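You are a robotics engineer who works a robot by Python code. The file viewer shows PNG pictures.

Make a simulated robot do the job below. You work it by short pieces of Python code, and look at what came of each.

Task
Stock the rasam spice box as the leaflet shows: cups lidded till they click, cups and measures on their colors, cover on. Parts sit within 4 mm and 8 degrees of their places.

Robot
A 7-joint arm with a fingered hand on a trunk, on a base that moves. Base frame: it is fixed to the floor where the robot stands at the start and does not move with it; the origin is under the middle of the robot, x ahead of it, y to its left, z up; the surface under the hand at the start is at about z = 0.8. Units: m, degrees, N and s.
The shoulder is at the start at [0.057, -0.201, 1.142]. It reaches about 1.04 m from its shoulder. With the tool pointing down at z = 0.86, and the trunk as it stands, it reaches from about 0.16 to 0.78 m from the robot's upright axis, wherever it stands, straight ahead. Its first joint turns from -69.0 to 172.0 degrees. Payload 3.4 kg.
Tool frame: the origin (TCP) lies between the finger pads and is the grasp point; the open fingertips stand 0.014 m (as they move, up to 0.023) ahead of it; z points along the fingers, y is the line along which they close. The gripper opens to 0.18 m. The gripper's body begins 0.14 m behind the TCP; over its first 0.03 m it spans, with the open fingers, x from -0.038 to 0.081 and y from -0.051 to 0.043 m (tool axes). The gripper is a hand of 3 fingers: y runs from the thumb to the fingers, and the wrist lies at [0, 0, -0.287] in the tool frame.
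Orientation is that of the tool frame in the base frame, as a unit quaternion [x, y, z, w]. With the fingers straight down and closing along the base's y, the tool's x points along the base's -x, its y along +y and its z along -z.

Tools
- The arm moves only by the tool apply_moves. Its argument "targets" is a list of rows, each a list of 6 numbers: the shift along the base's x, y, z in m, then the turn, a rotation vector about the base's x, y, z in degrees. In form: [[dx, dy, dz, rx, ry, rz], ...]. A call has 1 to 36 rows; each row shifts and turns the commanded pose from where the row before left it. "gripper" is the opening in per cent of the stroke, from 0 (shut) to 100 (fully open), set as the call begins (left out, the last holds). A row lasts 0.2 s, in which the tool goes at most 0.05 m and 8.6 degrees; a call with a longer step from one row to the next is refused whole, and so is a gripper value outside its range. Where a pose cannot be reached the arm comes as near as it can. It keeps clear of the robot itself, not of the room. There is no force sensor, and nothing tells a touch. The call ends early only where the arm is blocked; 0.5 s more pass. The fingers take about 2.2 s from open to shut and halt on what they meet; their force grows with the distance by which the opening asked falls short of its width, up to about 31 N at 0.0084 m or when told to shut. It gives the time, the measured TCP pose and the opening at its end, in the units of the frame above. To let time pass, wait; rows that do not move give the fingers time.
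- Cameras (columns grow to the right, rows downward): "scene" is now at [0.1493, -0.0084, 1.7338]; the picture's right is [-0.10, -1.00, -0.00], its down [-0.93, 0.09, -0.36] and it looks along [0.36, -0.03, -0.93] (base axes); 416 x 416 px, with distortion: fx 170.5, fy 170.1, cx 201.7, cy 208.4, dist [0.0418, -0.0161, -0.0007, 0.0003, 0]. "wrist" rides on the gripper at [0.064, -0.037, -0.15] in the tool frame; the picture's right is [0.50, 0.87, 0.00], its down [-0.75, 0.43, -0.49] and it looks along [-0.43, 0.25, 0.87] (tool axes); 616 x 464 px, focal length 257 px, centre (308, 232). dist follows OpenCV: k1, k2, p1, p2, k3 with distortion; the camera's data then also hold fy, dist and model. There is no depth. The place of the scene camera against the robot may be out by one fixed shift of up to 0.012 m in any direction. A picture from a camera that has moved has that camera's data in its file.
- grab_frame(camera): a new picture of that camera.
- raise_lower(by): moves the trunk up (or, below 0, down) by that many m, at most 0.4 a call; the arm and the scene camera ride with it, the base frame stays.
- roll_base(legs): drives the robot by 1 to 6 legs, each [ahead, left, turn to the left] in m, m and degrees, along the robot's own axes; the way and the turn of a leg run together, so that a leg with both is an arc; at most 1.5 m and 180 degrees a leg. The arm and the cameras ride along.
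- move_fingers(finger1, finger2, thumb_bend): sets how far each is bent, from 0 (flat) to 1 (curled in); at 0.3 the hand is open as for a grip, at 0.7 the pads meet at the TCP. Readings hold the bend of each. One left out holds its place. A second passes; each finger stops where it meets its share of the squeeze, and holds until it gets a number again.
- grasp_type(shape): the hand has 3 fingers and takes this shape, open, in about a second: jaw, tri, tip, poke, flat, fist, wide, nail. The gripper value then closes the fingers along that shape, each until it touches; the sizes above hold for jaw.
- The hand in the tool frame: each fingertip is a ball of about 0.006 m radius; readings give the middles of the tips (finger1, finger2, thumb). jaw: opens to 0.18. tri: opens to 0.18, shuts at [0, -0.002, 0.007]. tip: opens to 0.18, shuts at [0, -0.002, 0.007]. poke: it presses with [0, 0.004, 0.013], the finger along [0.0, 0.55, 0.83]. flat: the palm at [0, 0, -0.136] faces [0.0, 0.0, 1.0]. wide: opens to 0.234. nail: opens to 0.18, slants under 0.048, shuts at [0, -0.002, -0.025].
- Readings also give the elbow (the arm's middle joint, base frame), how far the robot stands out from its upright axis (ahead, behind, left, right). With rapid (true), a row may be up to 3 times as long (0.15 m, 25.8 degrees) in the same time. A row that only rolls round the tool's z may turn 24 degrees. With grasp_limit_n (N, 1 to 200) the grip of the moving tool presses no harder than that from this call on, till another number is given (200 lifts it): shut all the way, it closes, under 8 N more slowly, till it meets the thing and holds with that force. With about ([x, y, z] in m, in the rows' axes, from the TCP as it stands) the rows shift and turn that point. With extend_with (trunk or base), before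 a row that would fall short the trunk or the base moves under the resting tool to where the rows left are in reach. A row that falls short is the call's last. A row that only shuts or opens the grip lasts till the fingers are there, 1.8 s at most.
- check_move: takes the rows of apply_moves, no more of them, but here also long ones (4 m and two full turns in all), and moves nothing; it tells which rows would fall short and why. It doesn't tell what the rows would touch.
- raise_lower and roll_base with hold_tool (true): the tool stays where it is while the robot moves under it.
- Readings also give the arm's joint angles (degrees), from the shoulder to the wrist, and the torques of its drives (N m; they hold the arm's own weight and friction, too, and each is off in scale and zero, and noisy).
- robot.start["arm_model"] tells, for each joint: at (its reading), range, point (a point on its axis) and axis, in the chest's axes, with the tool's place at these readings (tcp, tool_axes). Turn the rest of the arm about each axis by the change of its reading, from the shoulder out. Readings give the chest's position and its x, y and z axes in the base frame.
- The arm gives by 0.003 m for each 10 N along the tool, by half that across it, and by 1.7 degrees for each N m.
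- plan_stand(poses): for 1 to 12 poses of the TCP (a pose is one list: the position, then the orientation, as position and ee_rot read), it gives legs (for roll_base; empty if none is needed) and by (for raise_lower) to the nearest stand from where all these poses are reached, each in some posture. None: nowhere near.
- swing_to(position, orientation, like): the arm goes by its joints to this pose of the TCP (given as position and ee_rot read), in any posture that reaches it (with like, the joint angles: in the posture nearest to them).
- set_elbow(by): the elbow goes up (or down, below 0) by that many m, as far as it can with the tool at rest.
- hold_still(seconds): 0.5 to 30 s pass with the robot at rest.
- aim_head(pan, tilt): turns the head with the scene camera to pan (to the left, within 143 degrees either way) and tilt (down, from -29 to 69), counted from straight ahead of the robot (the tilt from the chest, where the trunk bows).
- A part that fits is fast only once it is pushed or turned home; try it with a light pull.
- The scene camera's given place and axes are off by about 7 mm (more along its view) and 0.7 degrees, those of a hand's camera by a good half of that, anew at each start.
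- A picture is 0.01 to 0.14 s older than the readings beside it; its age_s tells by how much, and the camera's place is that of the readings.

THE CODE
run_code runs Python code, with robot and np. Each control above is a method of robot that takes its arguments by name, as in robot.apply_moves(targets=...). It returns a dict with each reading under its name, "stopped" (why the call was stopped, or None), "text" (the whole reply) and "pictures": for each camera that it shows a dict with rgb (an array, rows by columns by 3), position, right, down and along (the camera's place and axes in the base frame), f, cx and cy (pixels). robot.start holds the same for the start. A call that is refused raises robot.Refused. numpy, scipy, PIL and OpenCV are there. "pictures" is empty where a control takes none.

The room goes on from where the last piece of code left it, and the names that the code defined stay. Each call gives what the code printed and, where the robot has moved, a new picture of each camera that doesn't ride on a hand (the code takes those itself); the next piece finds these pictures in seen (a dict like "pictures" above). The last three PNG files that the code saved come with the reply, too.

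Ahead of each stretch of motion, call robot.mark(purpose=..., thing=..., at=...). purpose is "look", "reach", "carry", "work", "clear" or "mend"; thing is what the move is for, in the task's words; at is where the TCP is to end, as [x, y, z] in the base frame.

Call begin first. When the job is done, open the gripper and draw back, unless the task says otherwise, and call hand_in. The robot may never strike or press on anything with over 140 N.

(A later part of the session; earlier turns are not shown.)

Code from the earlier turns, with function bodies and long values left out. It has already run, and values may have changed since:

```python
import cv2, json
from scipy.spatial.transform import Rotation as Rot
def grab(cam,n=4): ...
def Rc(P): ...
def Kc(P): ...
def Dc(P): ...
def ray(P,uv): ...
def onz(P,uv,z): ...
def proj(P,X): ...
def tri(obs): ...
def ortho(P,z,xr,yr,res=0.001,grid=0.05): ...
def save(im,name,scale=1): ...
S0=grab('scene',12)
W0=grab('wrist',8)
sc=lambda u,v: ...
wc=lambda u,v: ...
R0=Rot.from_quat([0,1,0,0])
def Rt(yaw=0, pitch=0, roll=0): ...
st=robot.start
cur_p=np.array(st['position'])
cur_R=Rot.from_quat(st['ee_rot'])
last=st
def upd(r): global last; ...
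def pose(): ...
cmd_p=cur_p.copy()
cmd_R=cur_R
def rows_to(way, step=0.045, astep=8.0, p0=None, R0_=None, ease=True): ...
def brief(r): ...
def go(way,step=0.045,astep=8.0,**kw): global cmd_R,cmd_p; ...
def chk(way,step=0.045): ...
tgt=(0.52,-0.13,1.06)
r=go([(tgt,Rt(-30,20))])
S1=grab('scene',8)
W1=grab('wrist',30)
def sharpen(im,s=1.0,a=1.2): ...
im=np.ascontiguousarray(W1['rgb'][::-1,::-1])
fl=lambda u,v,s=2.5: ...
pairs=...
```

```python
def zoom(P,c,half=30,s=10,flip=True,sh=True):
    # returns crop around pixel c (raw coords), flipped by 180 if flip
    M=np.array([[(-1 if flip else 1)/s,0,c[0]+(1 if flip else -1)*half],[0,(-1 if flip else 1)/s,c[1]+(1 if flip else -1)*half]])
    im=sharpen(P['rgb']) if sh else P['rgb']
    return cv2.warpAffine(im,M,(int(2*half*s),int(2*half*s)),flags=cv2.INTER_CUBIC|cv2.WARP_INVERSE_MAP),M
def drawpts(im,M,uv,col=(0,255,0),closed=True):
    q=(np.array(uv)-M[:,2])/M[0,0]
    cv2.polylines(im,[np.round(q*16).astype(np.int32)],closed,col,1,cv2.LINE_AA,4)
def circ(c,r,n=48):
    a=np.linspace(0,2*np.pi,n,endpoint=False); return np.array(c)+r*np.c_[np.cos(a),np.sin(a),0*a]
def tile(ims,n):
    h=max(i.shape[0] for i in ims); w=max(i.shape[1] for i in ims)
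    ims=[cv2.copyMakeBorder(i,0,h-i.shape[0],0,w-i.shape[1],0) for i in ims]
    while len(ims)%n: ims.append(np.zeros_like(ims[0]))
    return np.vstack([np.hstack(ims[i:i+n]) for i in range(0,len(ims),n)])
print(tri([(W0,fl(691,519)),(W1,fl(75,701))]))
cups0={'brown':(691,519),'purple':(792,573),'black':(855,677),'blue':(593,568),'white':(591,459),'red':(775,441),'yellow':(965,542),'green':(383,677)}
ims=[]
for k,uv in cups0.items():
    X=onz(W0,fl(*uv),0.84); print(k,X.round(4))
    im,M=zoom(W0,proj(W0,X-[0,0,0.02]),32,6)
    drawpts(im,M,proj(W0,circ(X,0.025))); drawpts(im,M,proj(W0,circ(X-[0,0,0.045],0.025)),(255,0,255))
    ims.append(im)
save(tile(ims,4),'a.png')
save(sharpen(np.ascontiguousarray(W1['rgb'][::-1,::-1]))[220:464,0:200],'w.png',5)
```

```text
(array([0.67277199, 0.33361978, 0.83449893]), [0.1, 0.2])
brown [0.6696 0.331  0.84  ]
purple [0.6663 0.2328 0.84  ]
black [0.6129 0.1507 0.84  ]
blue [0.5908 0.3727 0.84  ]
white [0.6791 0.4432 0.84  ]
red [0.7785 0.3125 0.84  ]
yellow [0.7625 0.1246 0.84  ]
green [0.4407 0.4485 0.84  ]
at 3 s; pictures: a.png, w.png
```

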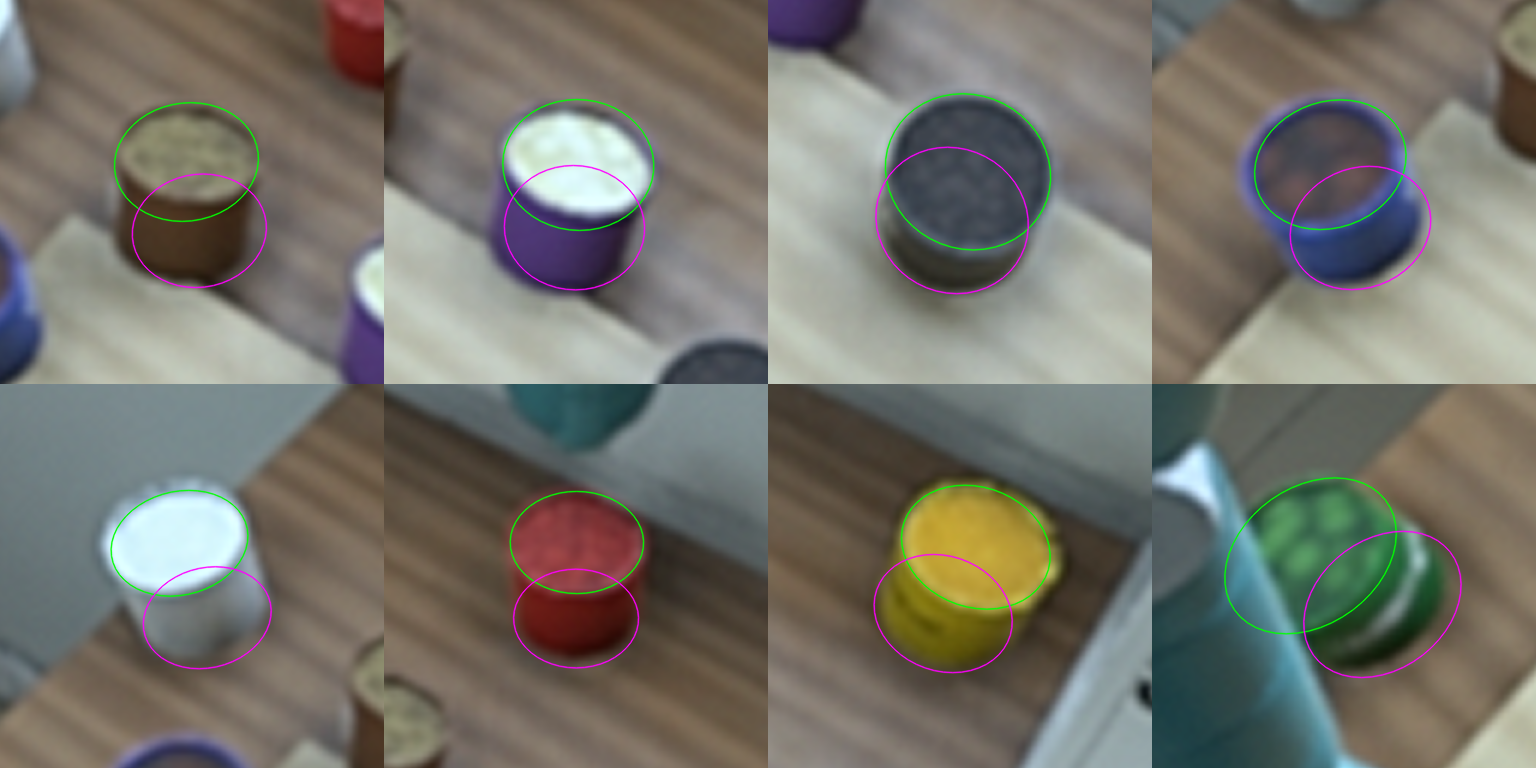

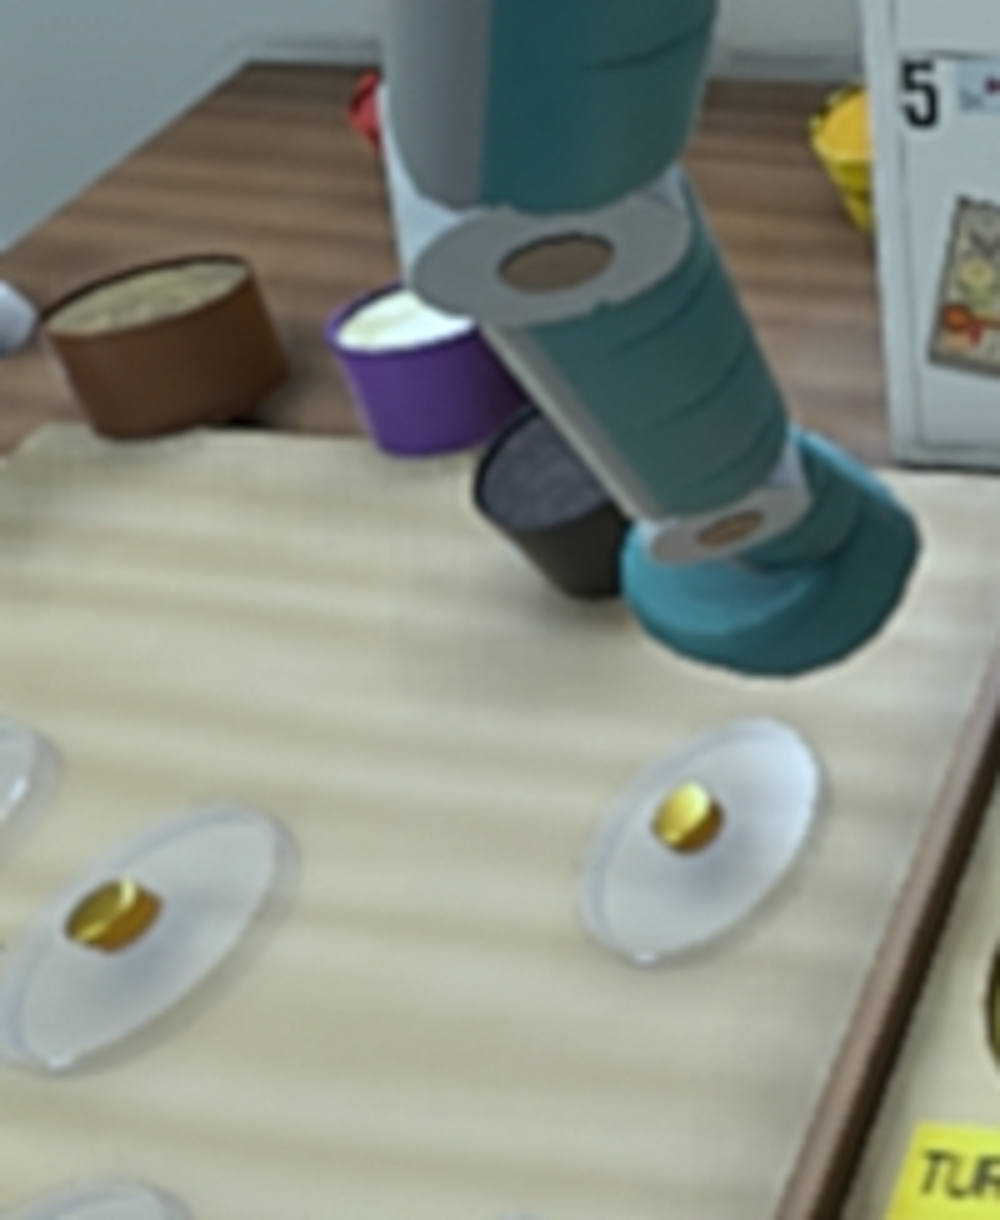

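```python
from scipy.optimize import least_squares
AM=st['arm_model']; q0=np.array(AM['at']); rng=np.array(AM['range']); PT=np.array(AM['point']); AX=np.array(AM['axis']); AX/=np.linalg.norm(AX,axis=1,keepdims=True)
def fk(q,chest=None):
    if chest is None: chest=(np.array(last['chest position']),np.array(last['chest axes']).T)
    R=np.eye(3); t=np.zeros(3); pts=[]
    for i in range(7):
        pts.append(R@PT[i]+t)
        Ri=Rot.from_rotvec(AX[i]*np.radians(q[i]-q0[i])).as_matrix()
        t=t+R@(PT[i]-Ri@PT[i]); R=R@Ri
    p=R@np.array(AM['tcp'])+t; Rm=R@np.array(AM['tool_axes']).T
    c,C=chest
    return C@p+c,Rot.from_matrix(C@Rm),np.array(pts)@C.T+c
p,R,pts=fk(last['joint angles']); print(p,last['position'],R.as_quat(),pts.round(3))
cups={'brown':(0.671,0.332),'purple':(0.667,0.234),'black':(0.613,0.151),'blue':(0.591,0.373),'white':(0.68,0.445),'red':(0.779,0.313),'yellow':(0.763,0.124),'green':(0.441,0.449)}
pock={'brown':(0.568,-0.0355),'black':(0.5637,-0.107),'purple':(0.559,-0.179),'green':(0.5545,-0.251),'yellow':(0.488,-0.031),'red':(0.484,-0.102),'blue':(0.479,-0.174),'white':(0.475,-0.246)}
poses=[[*v,0.82,*Rt(-30).as_quat()] for v in cups.values()]+[[*pock[k],0.85,*Rt(-30).as_quat()] for k in ('brown','green','yellow','white')]
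print(robot.plan_stand(poses=poses)['text'])
save(ortho(S1,0.0,(-0.6,1.2),(-1.2,1.5),0.002,0.2),'s.png')
```

```text
[ 0.51503887 -0.12916189  1.06428789] [0.5193, -0.1318, 1.0613] [0.25315871 0.95148306 0.04462623 0.16911284] [[ 0.056 -0.129  1.143]
 [ 0.056 -0.204  1.143]
 [ 0.126 -0.291  1.173]
 [ 0.309 -0.473  1.255]
 [ 0.343 -0.363  1.283]
 [ 0.416 -0.129  1.334]
 [ 0.435 -0.129  1.282]]
legs: [[0.0, 0.375, 0.0], [0.0, 0.0, 15.0]]
by: -0.2
at 3 s; pictures: scene, s.png
```

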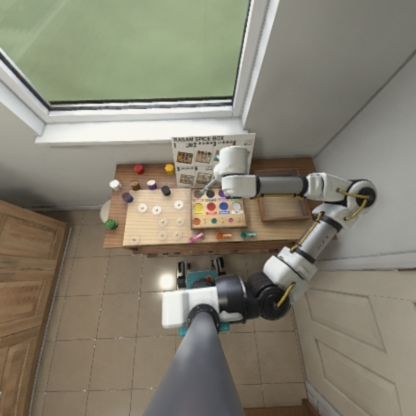

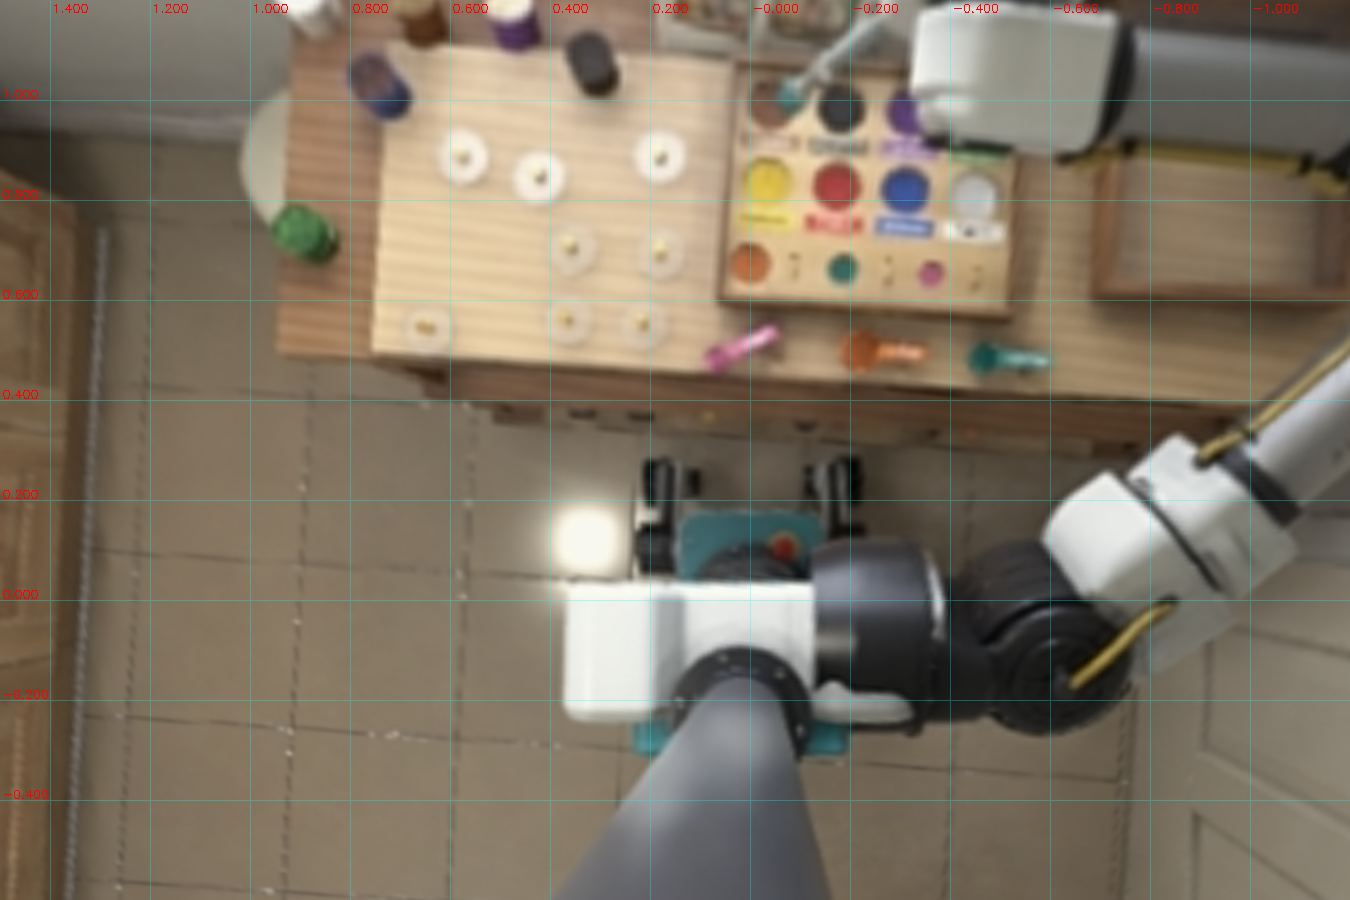

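```python
views=[]
def snap(name,n=6):
    P=grab('wrist',n); P['tp'],P['tR']=pose(); P['name']=name; P['base']=list(last['robot x, y, heading']); P['tips']=np.array(last['fingertips']); views.append(P); return P
W0['tp']=np.array(st['position']); W0['tR']=Rot.from_quat(st['ee_rot']); W0['name']='W0'; W0['base']=list(st['robot x, y, heading']); views.append(W0)
W1['tp'],W1['tR']=pose(); W1['name']='W1'; W1['base']=list(last['robot x, y, heading']); views.append(W1)
def sync():
    global cmd_p,cmd_R
    cmd_p,cmd_R=pose()
robot.mark(purpose='reach',thing='green curry leaf cup',at=[0.441,0.449,0.825])
r=upd(robot.roll_base(legs=[[0.015,0.38,0]])); sync(); print(r['text'])
W2=snap('W2'); S2=grab('scene',8)
def show(P,name='w.png',s=2.5): save(sharpen(np.ascontiguousarray(P['rgb'][::-1,::-1]),1,0.7),name,s)
show(W2)
chk([((0.441,0.449,0.93),Rt(-60)),((0.441,0.449,0.82),None),((0.441,0.449,0.93),None),((0.5545,-0.251,0.92),None),((0.5545,-0.251,0.85),None),((0.779,0.313,0.92),None),((0.779,0.313,0.82),None)])
```

```text
t: 5.9
position: [0.5338, 0.2573, 1.0618]
ee_rot: [0.254, 0.952, 0.046, 0.167]
grip_width: 0.1799
shape: jaw
bend: [0.3, 0.3, 0.3]
fingertips: [[0.0826, 0.0477, 0.0069], [-0.0831, 0.0477, 0.0073], [0.0003, -0.0965, 0.007]]
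joint angles: [120.2, 48.9, -83.2, 133.6, 97.7, -95.3, 25.0]
joint torques: [15.89, -4.77, 6.56, -7.13, -1.35, -0.09, -0.28]
elbow: [0.3259, -0.0829, 1.254]
trunk travel left (down, up): [-0.251, 0.291]
robot x, y, heading: [0.014, 0.3886, -0.1]
stands out: [0.62, 0.262, 0.243, 0.547]
chest position: [0.0552, 0.3825, 1.1458]
chest axes: [[0.9921, 0.0021, -0.1252], [-0.0017, 1.0, 0.004], [0.1252, -0.0038, 0.9921]]
head pan, tilt: [-5.6, 68.8]
every row is in reach
at 6 s; pictures: scene, w.png
```

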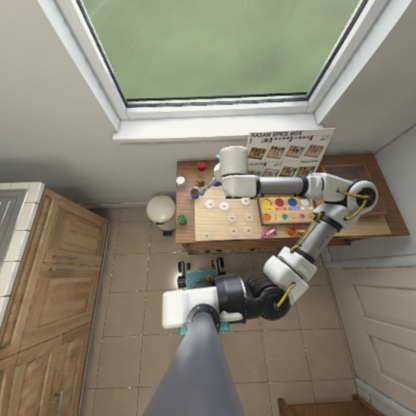

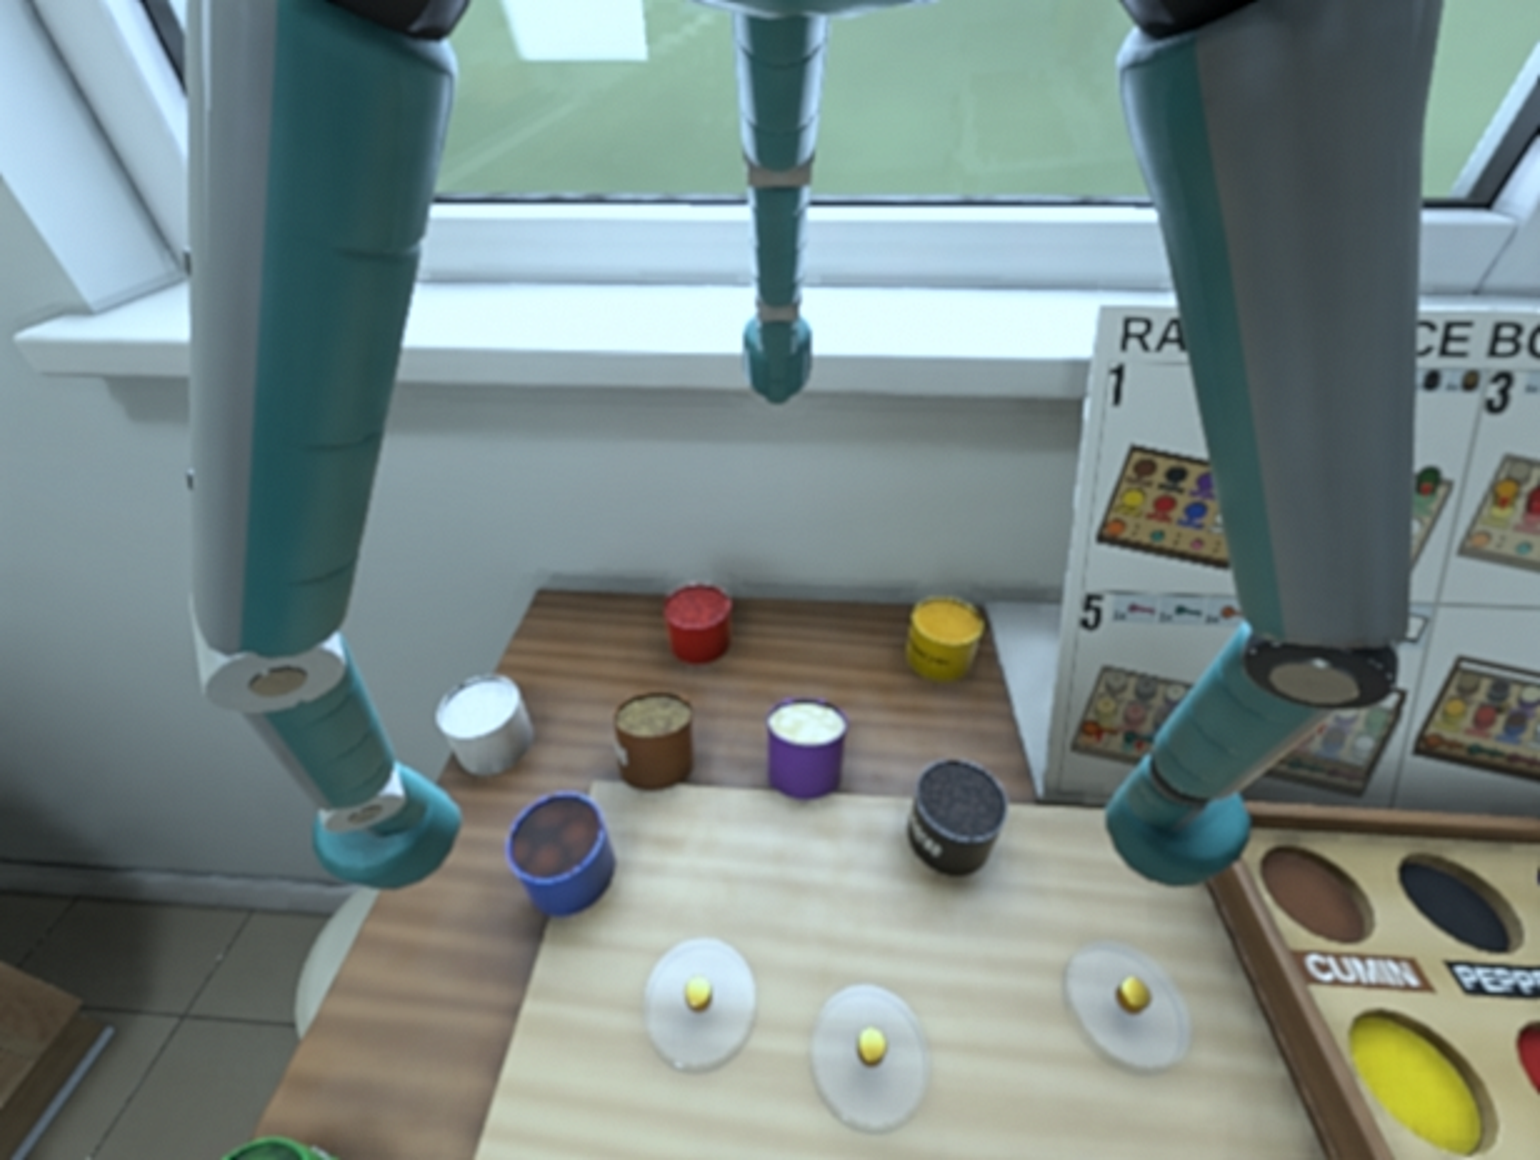

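```python
c2={'brown':(654,714),'purple':(807,721),'black':(961,795),'blue':(558,836),'white':(479,707),'red':(698,604),'yellow':(947,620)}
for k,uv in c2.items(): print(k,*tri([(W0,fl(*cups0[k])),(W2,fl(*uv))]))
for k,(a,b) in {'l1':((885,849),(1133,994)),'l2':((705,778),(872,1046)),'l3':((629,698),(698,993)),'tabBL':((685,373),(538,590)),'leafBL':((945,712),(1038,798)),'standback':((1037,540),(985,604)),'CUMIN':((1062,935),(1362,972))}.items(): print(k,*tri([(W0,fl(*a)),(W2,fl(*b))]))
print('leafTL',*tri([(W1,fl(416,301)),(W2,fl(1101,306))]))
print('five',*tri([(W1,fl(460,597)),(W2,fl(1091,611))]))
# sill front top edge as a line: intersect planes
def plane(P,a,b):
    n=np.cross(ray(P,a),ray(P,b)); n/=np.linalg.norm(n); return n,n@P['position']
for nm,(e2,eS) in {'silltop':(((420,350),(1080,359)),None)}.items():
    n,d=plane(W2,fl(*e2[0]),fl(*e2[1])); n0,d0=plane(W0,fl(470,122),fl(1150,352))
    for y in (0.1,0.3,0.5):
        print(np.linalg.solve(np.array([n,n0,[0,1,0]]),[d,d0,y]))
save(S2['rgb'][110:270,100:340],'s.png',6)
```

```text
brown [0.66666714 0.3283815  0.84676696] [0.3, 0.4]
purple [0.66457735 0.23192407 0.84352407] [0.0, 0.1]
black [0.6071502  0.14964767 0.85404051] [0.1, 0.1]
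blue [0.59003998 0.37173302 0.84080196] [0.3, 0.4]
white [0.68394231 0.44962488 0.83174372] [0.2, 0.2]
red [0.77665119 0.31123913 0.84131345] [0.4, 0.4]
yellow [0.7598725  0.12390734 0.84171261] [0.6, 0.7]
l1 [0.52032826 0.08099654 0.82407926] [0.5, 0.8]
l2 [0.49919895 0.20897678 0.82428737] [0.5, 0.9]
l3 [0.5205497  0.29027119 0.82165497] [0.2, 0.4]
tabBL [0.85645794 0.46934478 0.78385949] [0.1, 0.1]
leafBL [0.64019641 0.08020505 0.79478615] [0.1, 0.1]
standback [0.82662906 0.06899852 0.79681475] [0.8, 0.8]
CUMIN [ 0.53015704 -0.03546728  0.82435771] [0.6, 1.0]
leafTL [0.78395736 0.07207975 1.05846318] [0.9, 0.9]
five [0.69649768 0.06150073 0.9083605 ] [0.6, 0.6]
[0.80605591 0.1        1.02136182]
[0.79449701 0.3        1.02836652]
[0.78293811 0.5        1.03537121]
at 6 s; pictures: s.png
```

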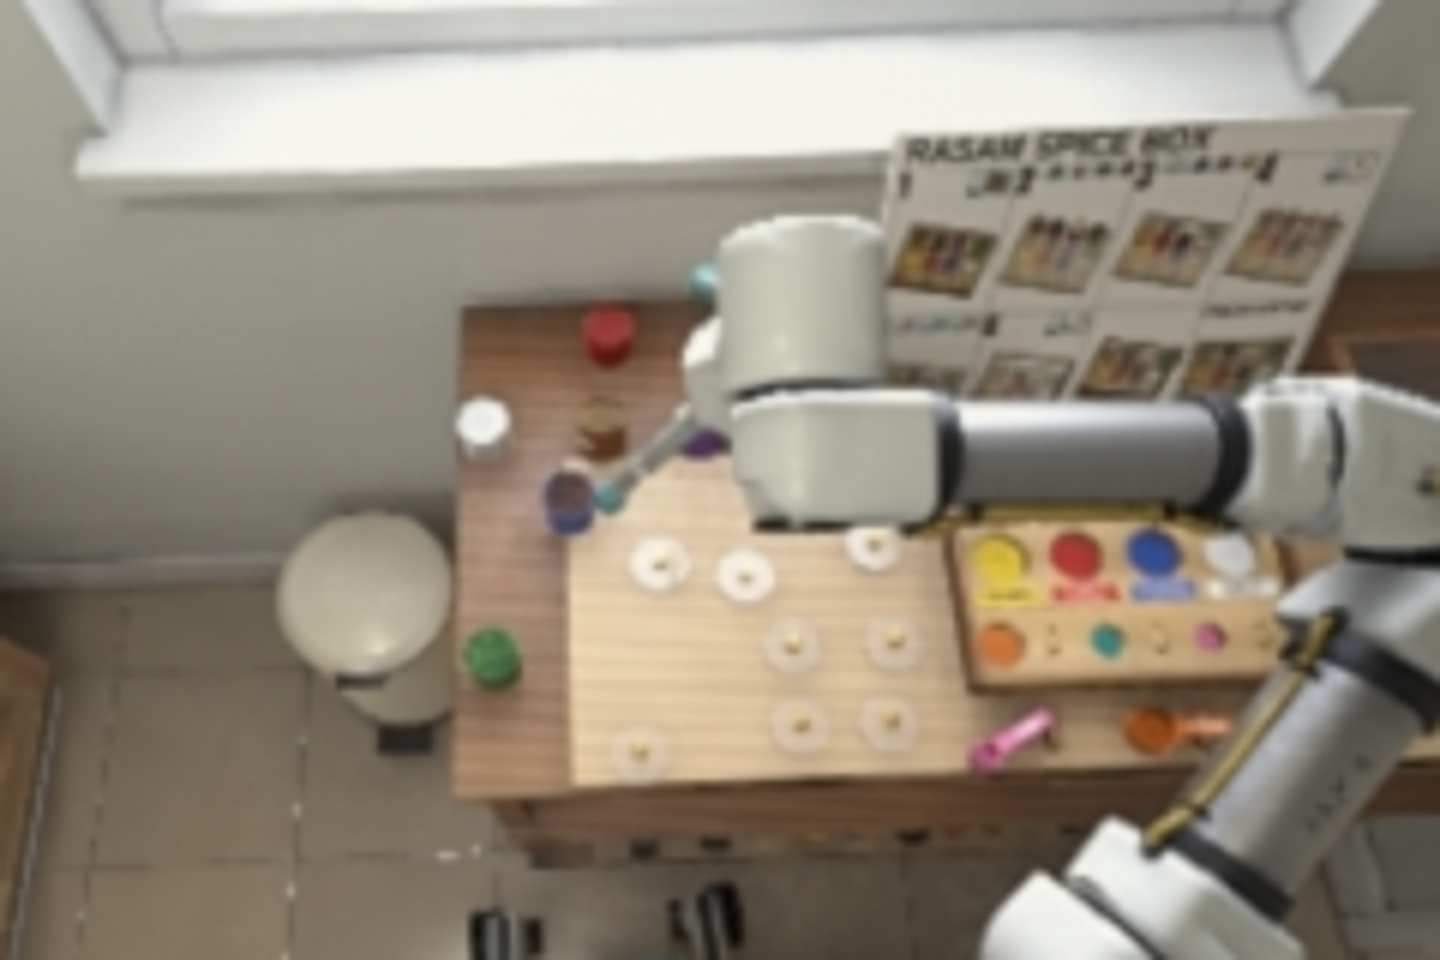

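```python
s2=lambda u,v:np.array([100+(u+.5)/6-.5,110+(v+.5)/6-.5])
print('sill corner',*tri([(S2,s2(77,170)),(W2,fl(15,338))]))
print('green',*tri([(S2,s2(492,655)),(W0,fl(383,677))]))
robot.mark(purpose='reach',thing='green curry leaf cup',at=[0.441,0.449,0.825])
r=go([((0.441,0.449,0.90),Rt(-60))],gripper=46)
print(r['fingertips'],r['bend'],r['chest position'])
W3=snap('W3'); show(W3)
```

```text
sill corner [0.87371847 0.78507009 1.01422791] [1.6, 4.9]
green [0.44787232 0.45675252 0.83626396] [1.5, 4.6]
t 7.7 p [0.4385 0.4487 0.8994] err mm [-2.5 -0.3 -0.6] rot err [-0.2 -0.1 -0. ] grip 0.0782 q [108.3, 19.8, -92.3, 126.4, 99.2, -85.4, 76.1] base [0.014, 0.3882, -0.1]
[[0.0389, 0.0213, 0.0072], [-0.0389, 0.023, 0.0072], [0.0003, -0.0474, 0.0072]] [0.53, 0.53, 0.52] [0.0566, 0.3849, 1.1437]
at 8 s; pictures: scene, w.png
```

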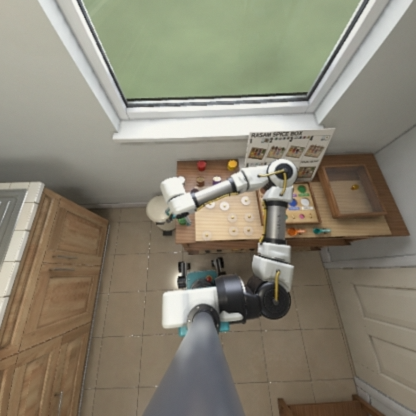

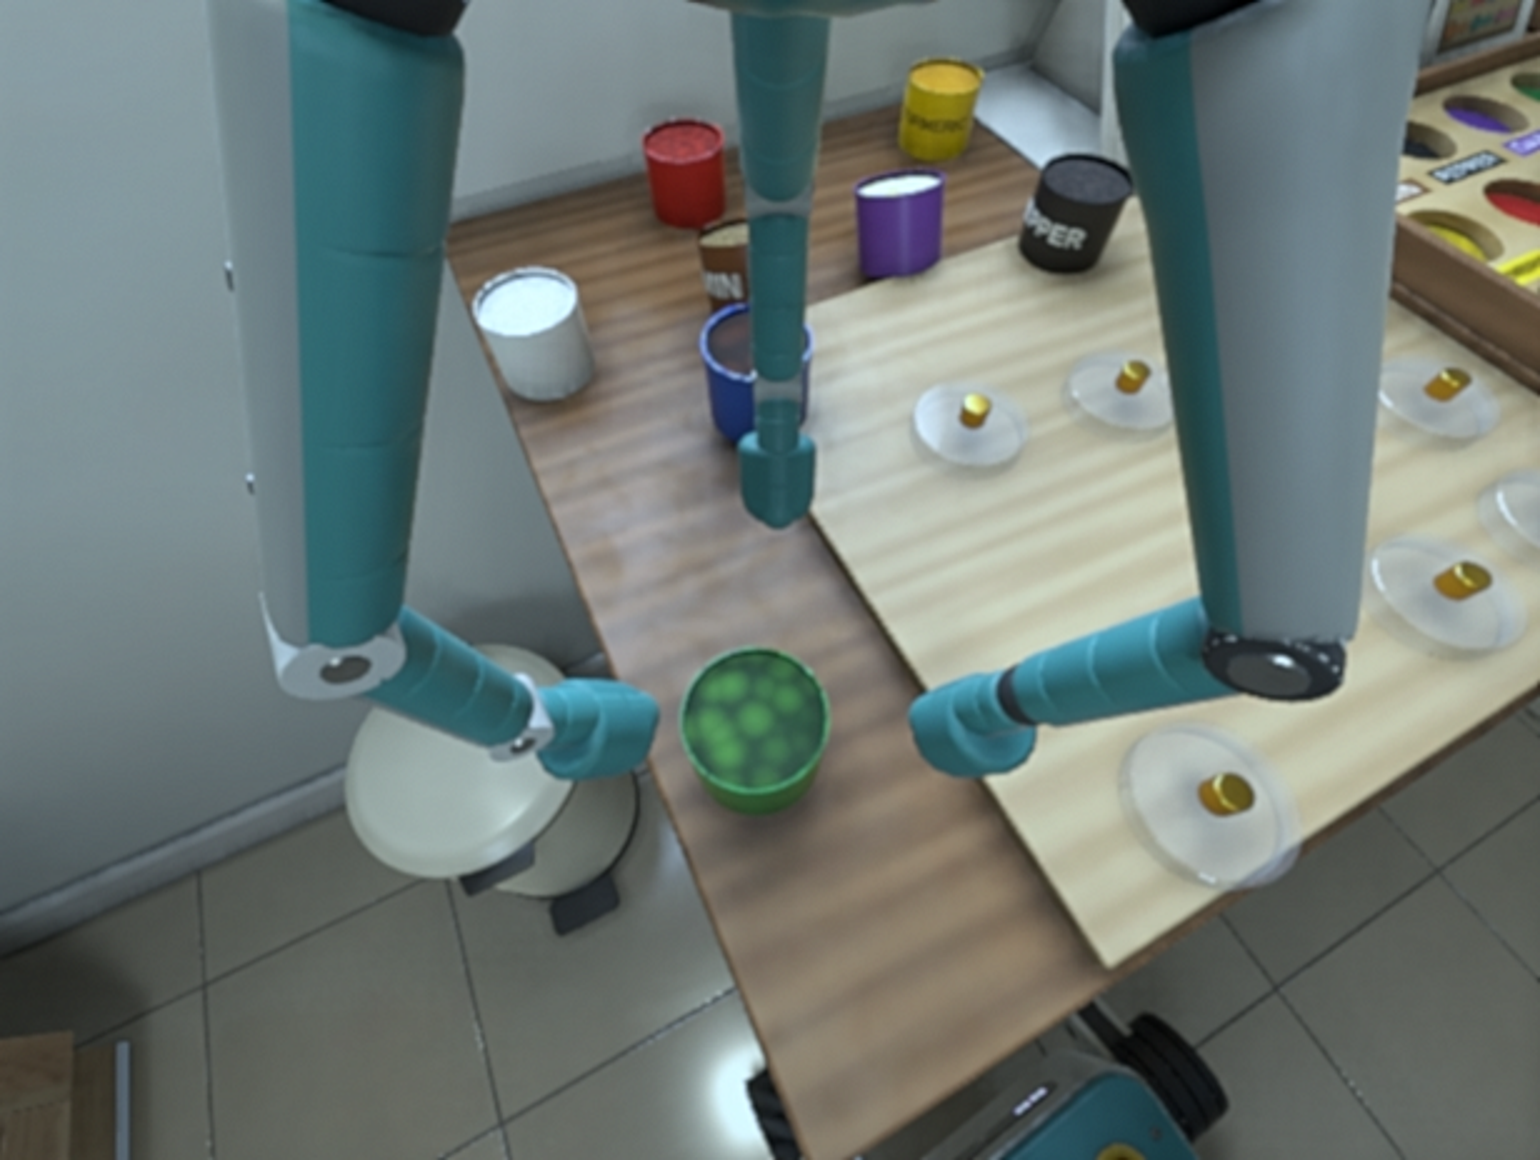

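```python
from scipy.ndimage import map_coordinates, gaussian_filter
def camtool(P):
    Rt_=P['tR'].as_matrix(); return Rt_.T@(P['position']-P['tp']), Rt_.T@Rc(P)
for P in views:
    a,b=camtool(P); print(P['name'],a.round(4),b[:,2].round(4),b[:,0].round(4))
def totool(P,X): return P['tR'].inv().apply(np.array(X)-P['tp'])
def fromtool(P,x): return P['tR'].apply(x)+P['tp']
def onfinger(P,uv,ang,off=0):
    o=totool(P,P['position']); d=P['tR'].inv().apply(ray(P,uv))
    e=np.array([np.cos(np.radians(ang)),np.sin(np.radians(ang)),0]); n=np.array([-e[1],e[0],0])
    n=n*np.sign(n@o); t=(off-n@o)/(n@d); X=o+t*d; return np.round([X@e,X[2]],4)
for nm,uv,off in [('knuckle',(345,668),0.008),('knuckle out',(277,668),0.008),('dist joint',(520,745),0.005),('pad inner',(658,715),0),('pad low',(590,778),0.0),('pad top',(590,680),0.0),('root',(290,0),0.008)]:
    print(nm,onfinger(W3,fl(*uv),30,off))
for nm,uv,off in [('knuckle',(277,681),0.008),('dist joint',(366,813),0.005),('pad inner',(459,820),0),('pad low',(390,887),0.0)]:
    print('open',nm,onfinger(W2,fl(*uv),30,off))
ims=[]
for c,h in [((590,730),45),((970,725),45),((778,480),45),((755,730),45),((900,225),30),((1075,210),30)]:
    im,M=zoom(W3,fl(*c),h,250/h)
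    for t in W3['tips']:
        uv=proj(W3,fromtool(W3,t)); q=(uv-M[:,2])/M[0,0]; dist=(fromtool(W3,t)-W3['position'])@W3['along']
        cv2.circle(im,tuple(int(x) for x in q),int(0.006/dist*256.7*250/h),(255,0,0),1)
    ims.append(im)
save(tile(ims,3),'a.png')
```

```text
W0 [ 0.0623 -0.0372 -0.149 ] [-0.4244  0.2477  0.8709] [ 0.5011  0.8654 -0.002 ]
W1 [ 0.0643 -0.0348 -0.1482] [-0.4284  0.2441  0.87  ] [0.4987 0.8668 0.0024]
W2 [ 0.0628 -0.0373 -0.1482] [-0.4274  0.2453  0.8702] [0.5009 0.8655 0.0021]
W3 [ 0.0646 -0.0354 -0.1498] [-0.425   0.2461  0.8711] [5.014e-01 8.652e-01 2.000e-04]
knuckle [ 0.071  -0.0702]
knuckle out [ 0.0758 -0.0762]
dist joint [ 0.0661 -0.0128]
pad inner [0.0376 0.0255]
pad low [0.0633 0.046 ]
pad top [ 0.0474 -0.0154]
root [ 0.0386 -0.1339]
open knuckle [ 0.0751 -0.0712]
open dist joint [ 0.0933 -0.0149]
open pad inner [0.0913 0.0278]
open pad low [0.1199 0.0494]
at 8 s; pictures: a.png
```

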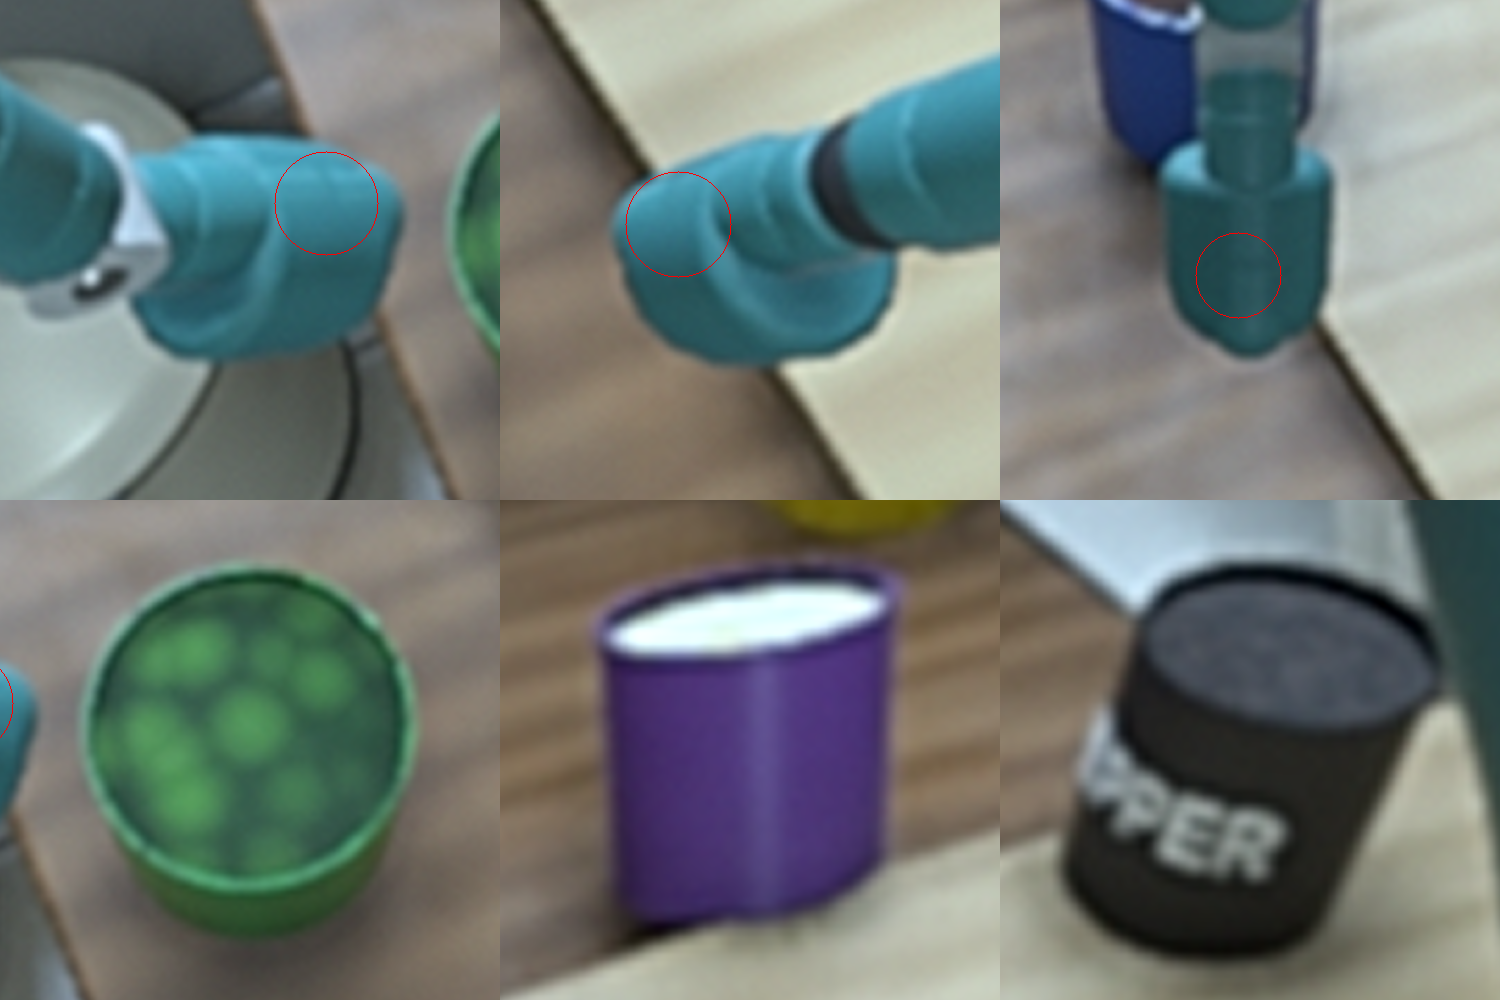

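```python
def prep(P):
    if 'lab' not in P:
        lab=cv2.cvtColor(P['rgb'].astype(np.float32)/255,cv2.COLOR_RGB2Lab)
        P['lab']=np.stack([gaussian_filter(lab[...,i],0.5) for i in range(3)],-1)
    return P['lab']
def samp(P,uv):
    L=prep(P); return np.stack([map_coordinates(L[...,i],[uv[...,1],uv[...,0]],order=1,mode='nearest') for i in range(3)],-1)
def findedge(P,uv,n,rad=3,wt=(1,1.5,1.5)):
    ts=np.arange(-rad-1,rad+1.01,0.25)
    v=samp(P,uv[:,None,:]+ts[None,:,None]*n[:,None,:])*np.array(wt)
    g=np.linalg.norm(v[:,6:]-v[:,:-6],axis=-1); t=ts[3:-3]
    g2=g*np.exp(-0.5*(t/(rad*1.2))**2)
    i=g2.argmax(1); i=np.clip(i,1,len(t)-2); k=np.arange(len(i))
    a,b,c=g[k,i-1],g[k,i],g[k,i+1]; den=a-2*b+c
    d=np.where(den<-1e-6,0.5*(a-c)/np.where(den<-1e-6,den,-1),0).clip(-1,1)
    return uv+(t[i]+0.25*d)[:,None]*n,b
def handmask(P):
    # rough mask of the fingers from the tip readings
    m=np.zeros(P['rgb'].shape[:2],np.uint8)
    tips=P.get('tips',np.array(st['fingertips']))
    for t in tips:
        e=np.r_[t[:2]/max(np.linalg.norm(t[:2]),1e-6),0]; rt=np.linalg.norm(t[:2])
        kn=0.069+0.06*rt
        chain=[(e*0.04+[0,0,-0.135],0.014),(e*kn+[0,0,-0.07],0.0125),(e*(0.55*rt+0.5*kn-0.003)+[0,0,-0.018],0.012),(t+e*0.004+[0,0,-0.004],0.0125),(t,0.008)]
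        for (a,ra),(b,rb) in zip(chain[:-1],chain[1:]):
            for s_ in np.linspace(0,1,12):
                X=fromtool(P,a+(b-a)*s_); rr=ra+(rb-ra)*s_
                sp=X+rr*SPH; uv=proj(P,sp); uv=uv[uv[:,0]>-5000]
                if len(uv)>3: cv2.fillConvexPoly(m,cv2.convexHull(np.clip(uv,-2000,2000).astype(np.int32)),1)
    return m
SPH=np.random.RandomState(0).randn(80,3); SPH/=np.linalg.norm(SPH,axis=1,keepdims=True)
def vis(P,uv):
    if 'mask' not in P: P['mask']=handmask(P)
    ok=(uv[:,0]>4)&(uv[:,0]<611)&(uv[:,1]>4)&(uv[:,1]<459)
    i=np.clip(uv.round().astype(int),0,[615,463])
    return ok&(P['mask'][i[:,1],i[:,0]]==0)
def cylpts(x,ang,h):
    # x: top centre(3), tilt x,y (rad), r, H ; h in 0..1 from top
    R=Rot.from_rotvec([x[3],x[4],0]).as_matrix()
    return x[:3]+np.c_[x[5]*np.cos(ang),x[5]*np.sin(ang),-h*x[6]]@R.T
def cylsil(P,x):
    R=Rot.from_rotvec([x[3],x[4],0]).as_matrix(); c=R.T@(P['position']-x[:3]); a0=np.arctan2(c[1],c[0]); da=np.arccos(min(1,x[5]/np.hypot(c[0],c[1])))
    A=[];H=[];T=[]
    for a in np.linspace(a0+da+0.15,a0+2*np.pi-da-0.15,22): A.append(a);H.append(0);T.append(0)
    for a in np.linspace(a0-da+0.2,a0+da-0.2,12): A.append(a);H.append(1);T.append(0)
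    for sg in (-1,1):
        for h in np.linspace(0.2,0.85,7): A.append(a0+sg*da);H.append(h);T.append(1)
    A,H,T=map(np.array,(A,H,T)); uv=proj(P,cylpts(x,A,H)); t=proj(P,cylpts(x,A+0.01*(T==0),H+0.01*(T==1)))-uv
    t/=np.linalg.norm(t,axis=1,keepdims=True); return A,H,uv,np.c_[t[:,1],-t[:,0]]
def fitcyl(x0,Ps,prior=(0.02,0.02,0.02,0.2,0.2,0.003,0.006),rads=(4,3,2,1.5,1.5)):
    x0=np.array(x0,float); x=x0.copy()
    for rad in rads:
        D=[]
        for P in Ps:
            A,H,uv,n=cylsil(P,x); e,g=findedge(P,uv,n,rad); ok=vis(P,uv)&(g>3)
            D.append((P,A[ok],H[ok],e[ok],n[ok]))
        def f(x): return np.concatenate([((proj(P,cylpts(x,A,H))-e)*n).sum(1) for P,A,H,e,n in D if len(A)]+[(x-x0)/np.array(prior)*0.5])
        s_=least_squares(f,x,loss='soft_l1',f_scale=0.5,x_scale=[.001]*3+[.02]*2+[.001]*2); x=s_.x
    return x,float(np.median(abs(s_.fun)))
def drawcyl(P,x,half=None,size=300):
    c=proj(P,cylpts(x,np.zeros(1),np.array([.5]))[0]*0+x[:3]-[0,0,x[6]/2]); 
    half=half or 1.9*0.025*256.7/((x[:3]-P['position'])@P['along'])
    im,M=zoom(P,c,half,size/2/half); a=np.linspace(0,2*np.pi,48)
    drawpts(im,M,proj(P,cylpts(x,a,0*a))); drawpts(im,M,proj(P,cylpts(x,a,0*a+1)),(255,0,255))
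    return im
cups['green']=tuple(onz(W3,fl(755,720),0.845)[:2]); cups['black']=(0.608,0.15); cups['brown']=(0.667,0.329)
CY={}; ims=[]
for k in cups:
    Ps=[W0,W2,W3] if k not in('green',) else [W0,W3]
    x,e=fitcyl([*cups[k],0.85 if k=='black' else 0.843,0,0,0.025,0.048],Ps); CY[k]=x
    print(k,x[:3].round(4),np.degrees(x[3:5]).round(1),x[5:].round(4),round(e,2))
    ims+=[drawcyl(P,x,size=250) for P in (W0,W2,W3)]
save(tile(ims,6),'a.png')
```

```text
brown [0.6717 0.3315 0.8344] [ 2.7 12.8] [0.0239 0.0381] 0.28
purple [0.6665 0.2332 0.838 ] [-0.7 18.2] [0.0239 0.0398] 0.19
black [0.6081 0.1488 0.8495] [-0.7  0.3] [0.024  0.0425] 0.19
blue [0.5875 0.3716 0.8494] [-1.4  1.3] [0.0251 0.0429] 0.25
white [0.6848 0.4517 0.8333] [ 0.2 -2.8] [0.026  0.0437] 0.31
red [0.7831 0.3144 0.8333] [-0.6 -0.9] [0.0248 0.0405] 0.25
yellow [0.7661 0.1218 0.8366] [1.4 2.3] [0.0248 0.0428] 0.35
green [0.4314 0.4594 0.8465] [-1.4 -3.4] [0.0239 0.0499] 0.23
at 8 s; pictures: a.png
```

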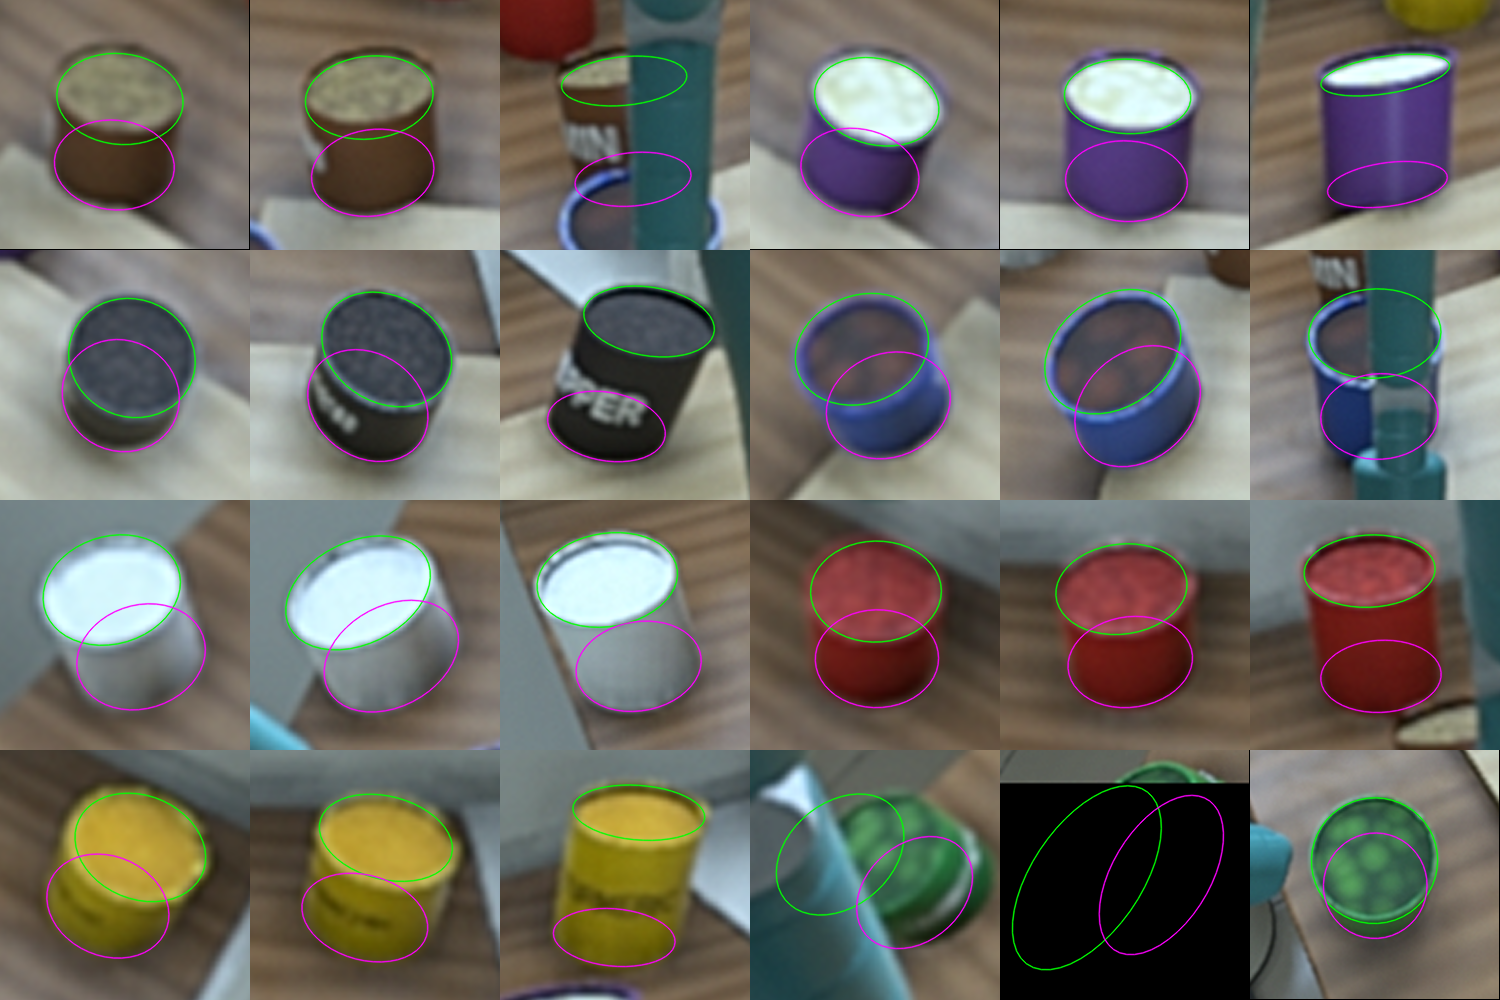

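```python
X=onz(W3,fl(755,720),0.836); print(X, tri([(W3,fl(755,720)),(W0,fl(378,680))]))
x,e=fitcyl([*X,0,0,0.025,0.044],[W0,W3],prior=(0.02,0.02,0.02,0.01,0.01,0.001,0.002),rads=(2,2,1.5,1.5)); CY['green']=x
print(x.round(4),e)
save(tile([drawcyl(P,x,size=500) for P in (W0,W3)],2),'a.png')
print('board corner',tri([(W3,fl(1110,966)),(W0,fl(350,893))]),onz(W3,fl(1110,966),0.806))
for k,(a,b) in {'l1':((1133,991),(1453,378)),'l2':((872,1041),(1134,371)),'l3':((698,988),(976,405))}.items(): print(k,*tri([(W2,fl(*a)),(W3,fl(*b))]))
print(cmd_p, W3['position']-Rt(-60).apply([0.064,-0.037,-0.15]), W3['tp'])
print((0.52,-0.13,1.06), W1['position']-Rt(-30,20).apply([0.064,-0.037,-0.15]), W1['tp'])
print(W2['position']-W2['tR'].apply([0.064,-0.037,-0.15]), W2['tp'])
print(W0['position']-W0['tR'].apply([0.064,-0.037,-0.15]), W0['tp'])
```

```text
[0.43428345 0.45815486 0.836     ] (array([0.43668047, 0.45742023, 0.82951904]), [0.7, 0.3])
[ 0.4374  0.4564  0.8269  0.0062 -0.0068  0.0262  0.0379] 0.30894759102891167
board corner (array([0.31287664, 0.38747815, 0.78804811]), [4.6, 2.3]) [0.3141424  0.39410928 0.806     ]
l1 [0.45851935 0.11128826 0.86213367] [63.5, 44.0]
l2 [0.49901714 0.20831607 0.82471739] [1.3, 1.0]
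l3 [0.52049051 0.28968841 0.82367724] [1.1, 1.0]
[0.441 0.449 0.9  ] [0.43924294 0.45057437 0.8989    ] [0.4385 0.4487 0.8994]
(0.52, -0.13, 1.06) [ 0.52087039 -0.13025706  1.06003016] [ 0.5193 -0.1318  1.0613]
[0.53525115 0.25647676 1.06040722] [0.5338 0.2573 1.0618]
[0.5012 0.1579 1.1323] [0.4995 0.1581 1.1333]
at 8 s; pictures: a.png
```

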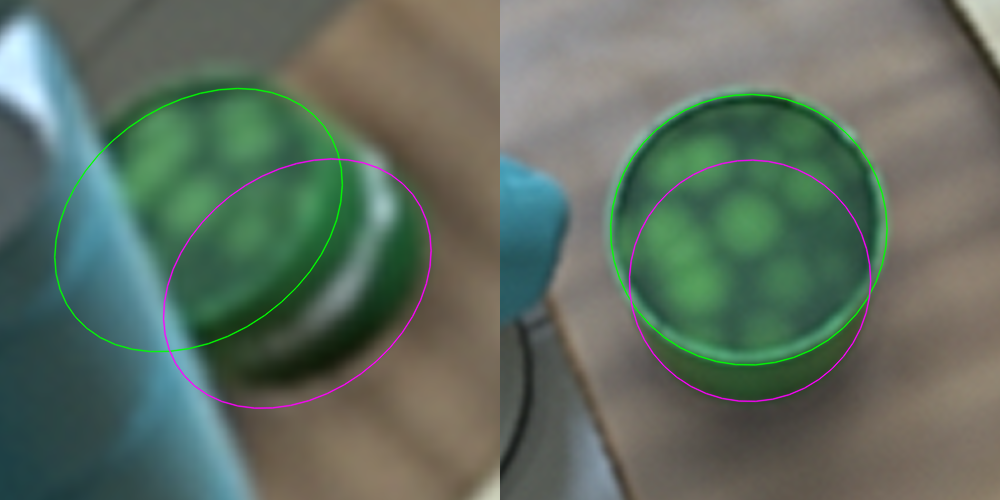

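```python
ims=[]
for P,k in [(W1,'brown'),(W1,'green'),(W1,'white'),(W2,'brown'),(W2,'yellow'),(W3,'red')]:
    c=np.r_[pock[k],0.828]
    im,M=zoom(P,proj(P,c),36 if P is not W3 else 24,7 if P is not W3 else 10.5)
    drawpts(im,M,proj(P,circ(c,0.0265))); drawpts(im,M,proj(P,circ(c-[0,0,0.012],0.0265)),(255,0,255))
    ims.append(im)
save(tile(ims,3),'a.png')
```

```text
at 8 s; pictures: a.png
```

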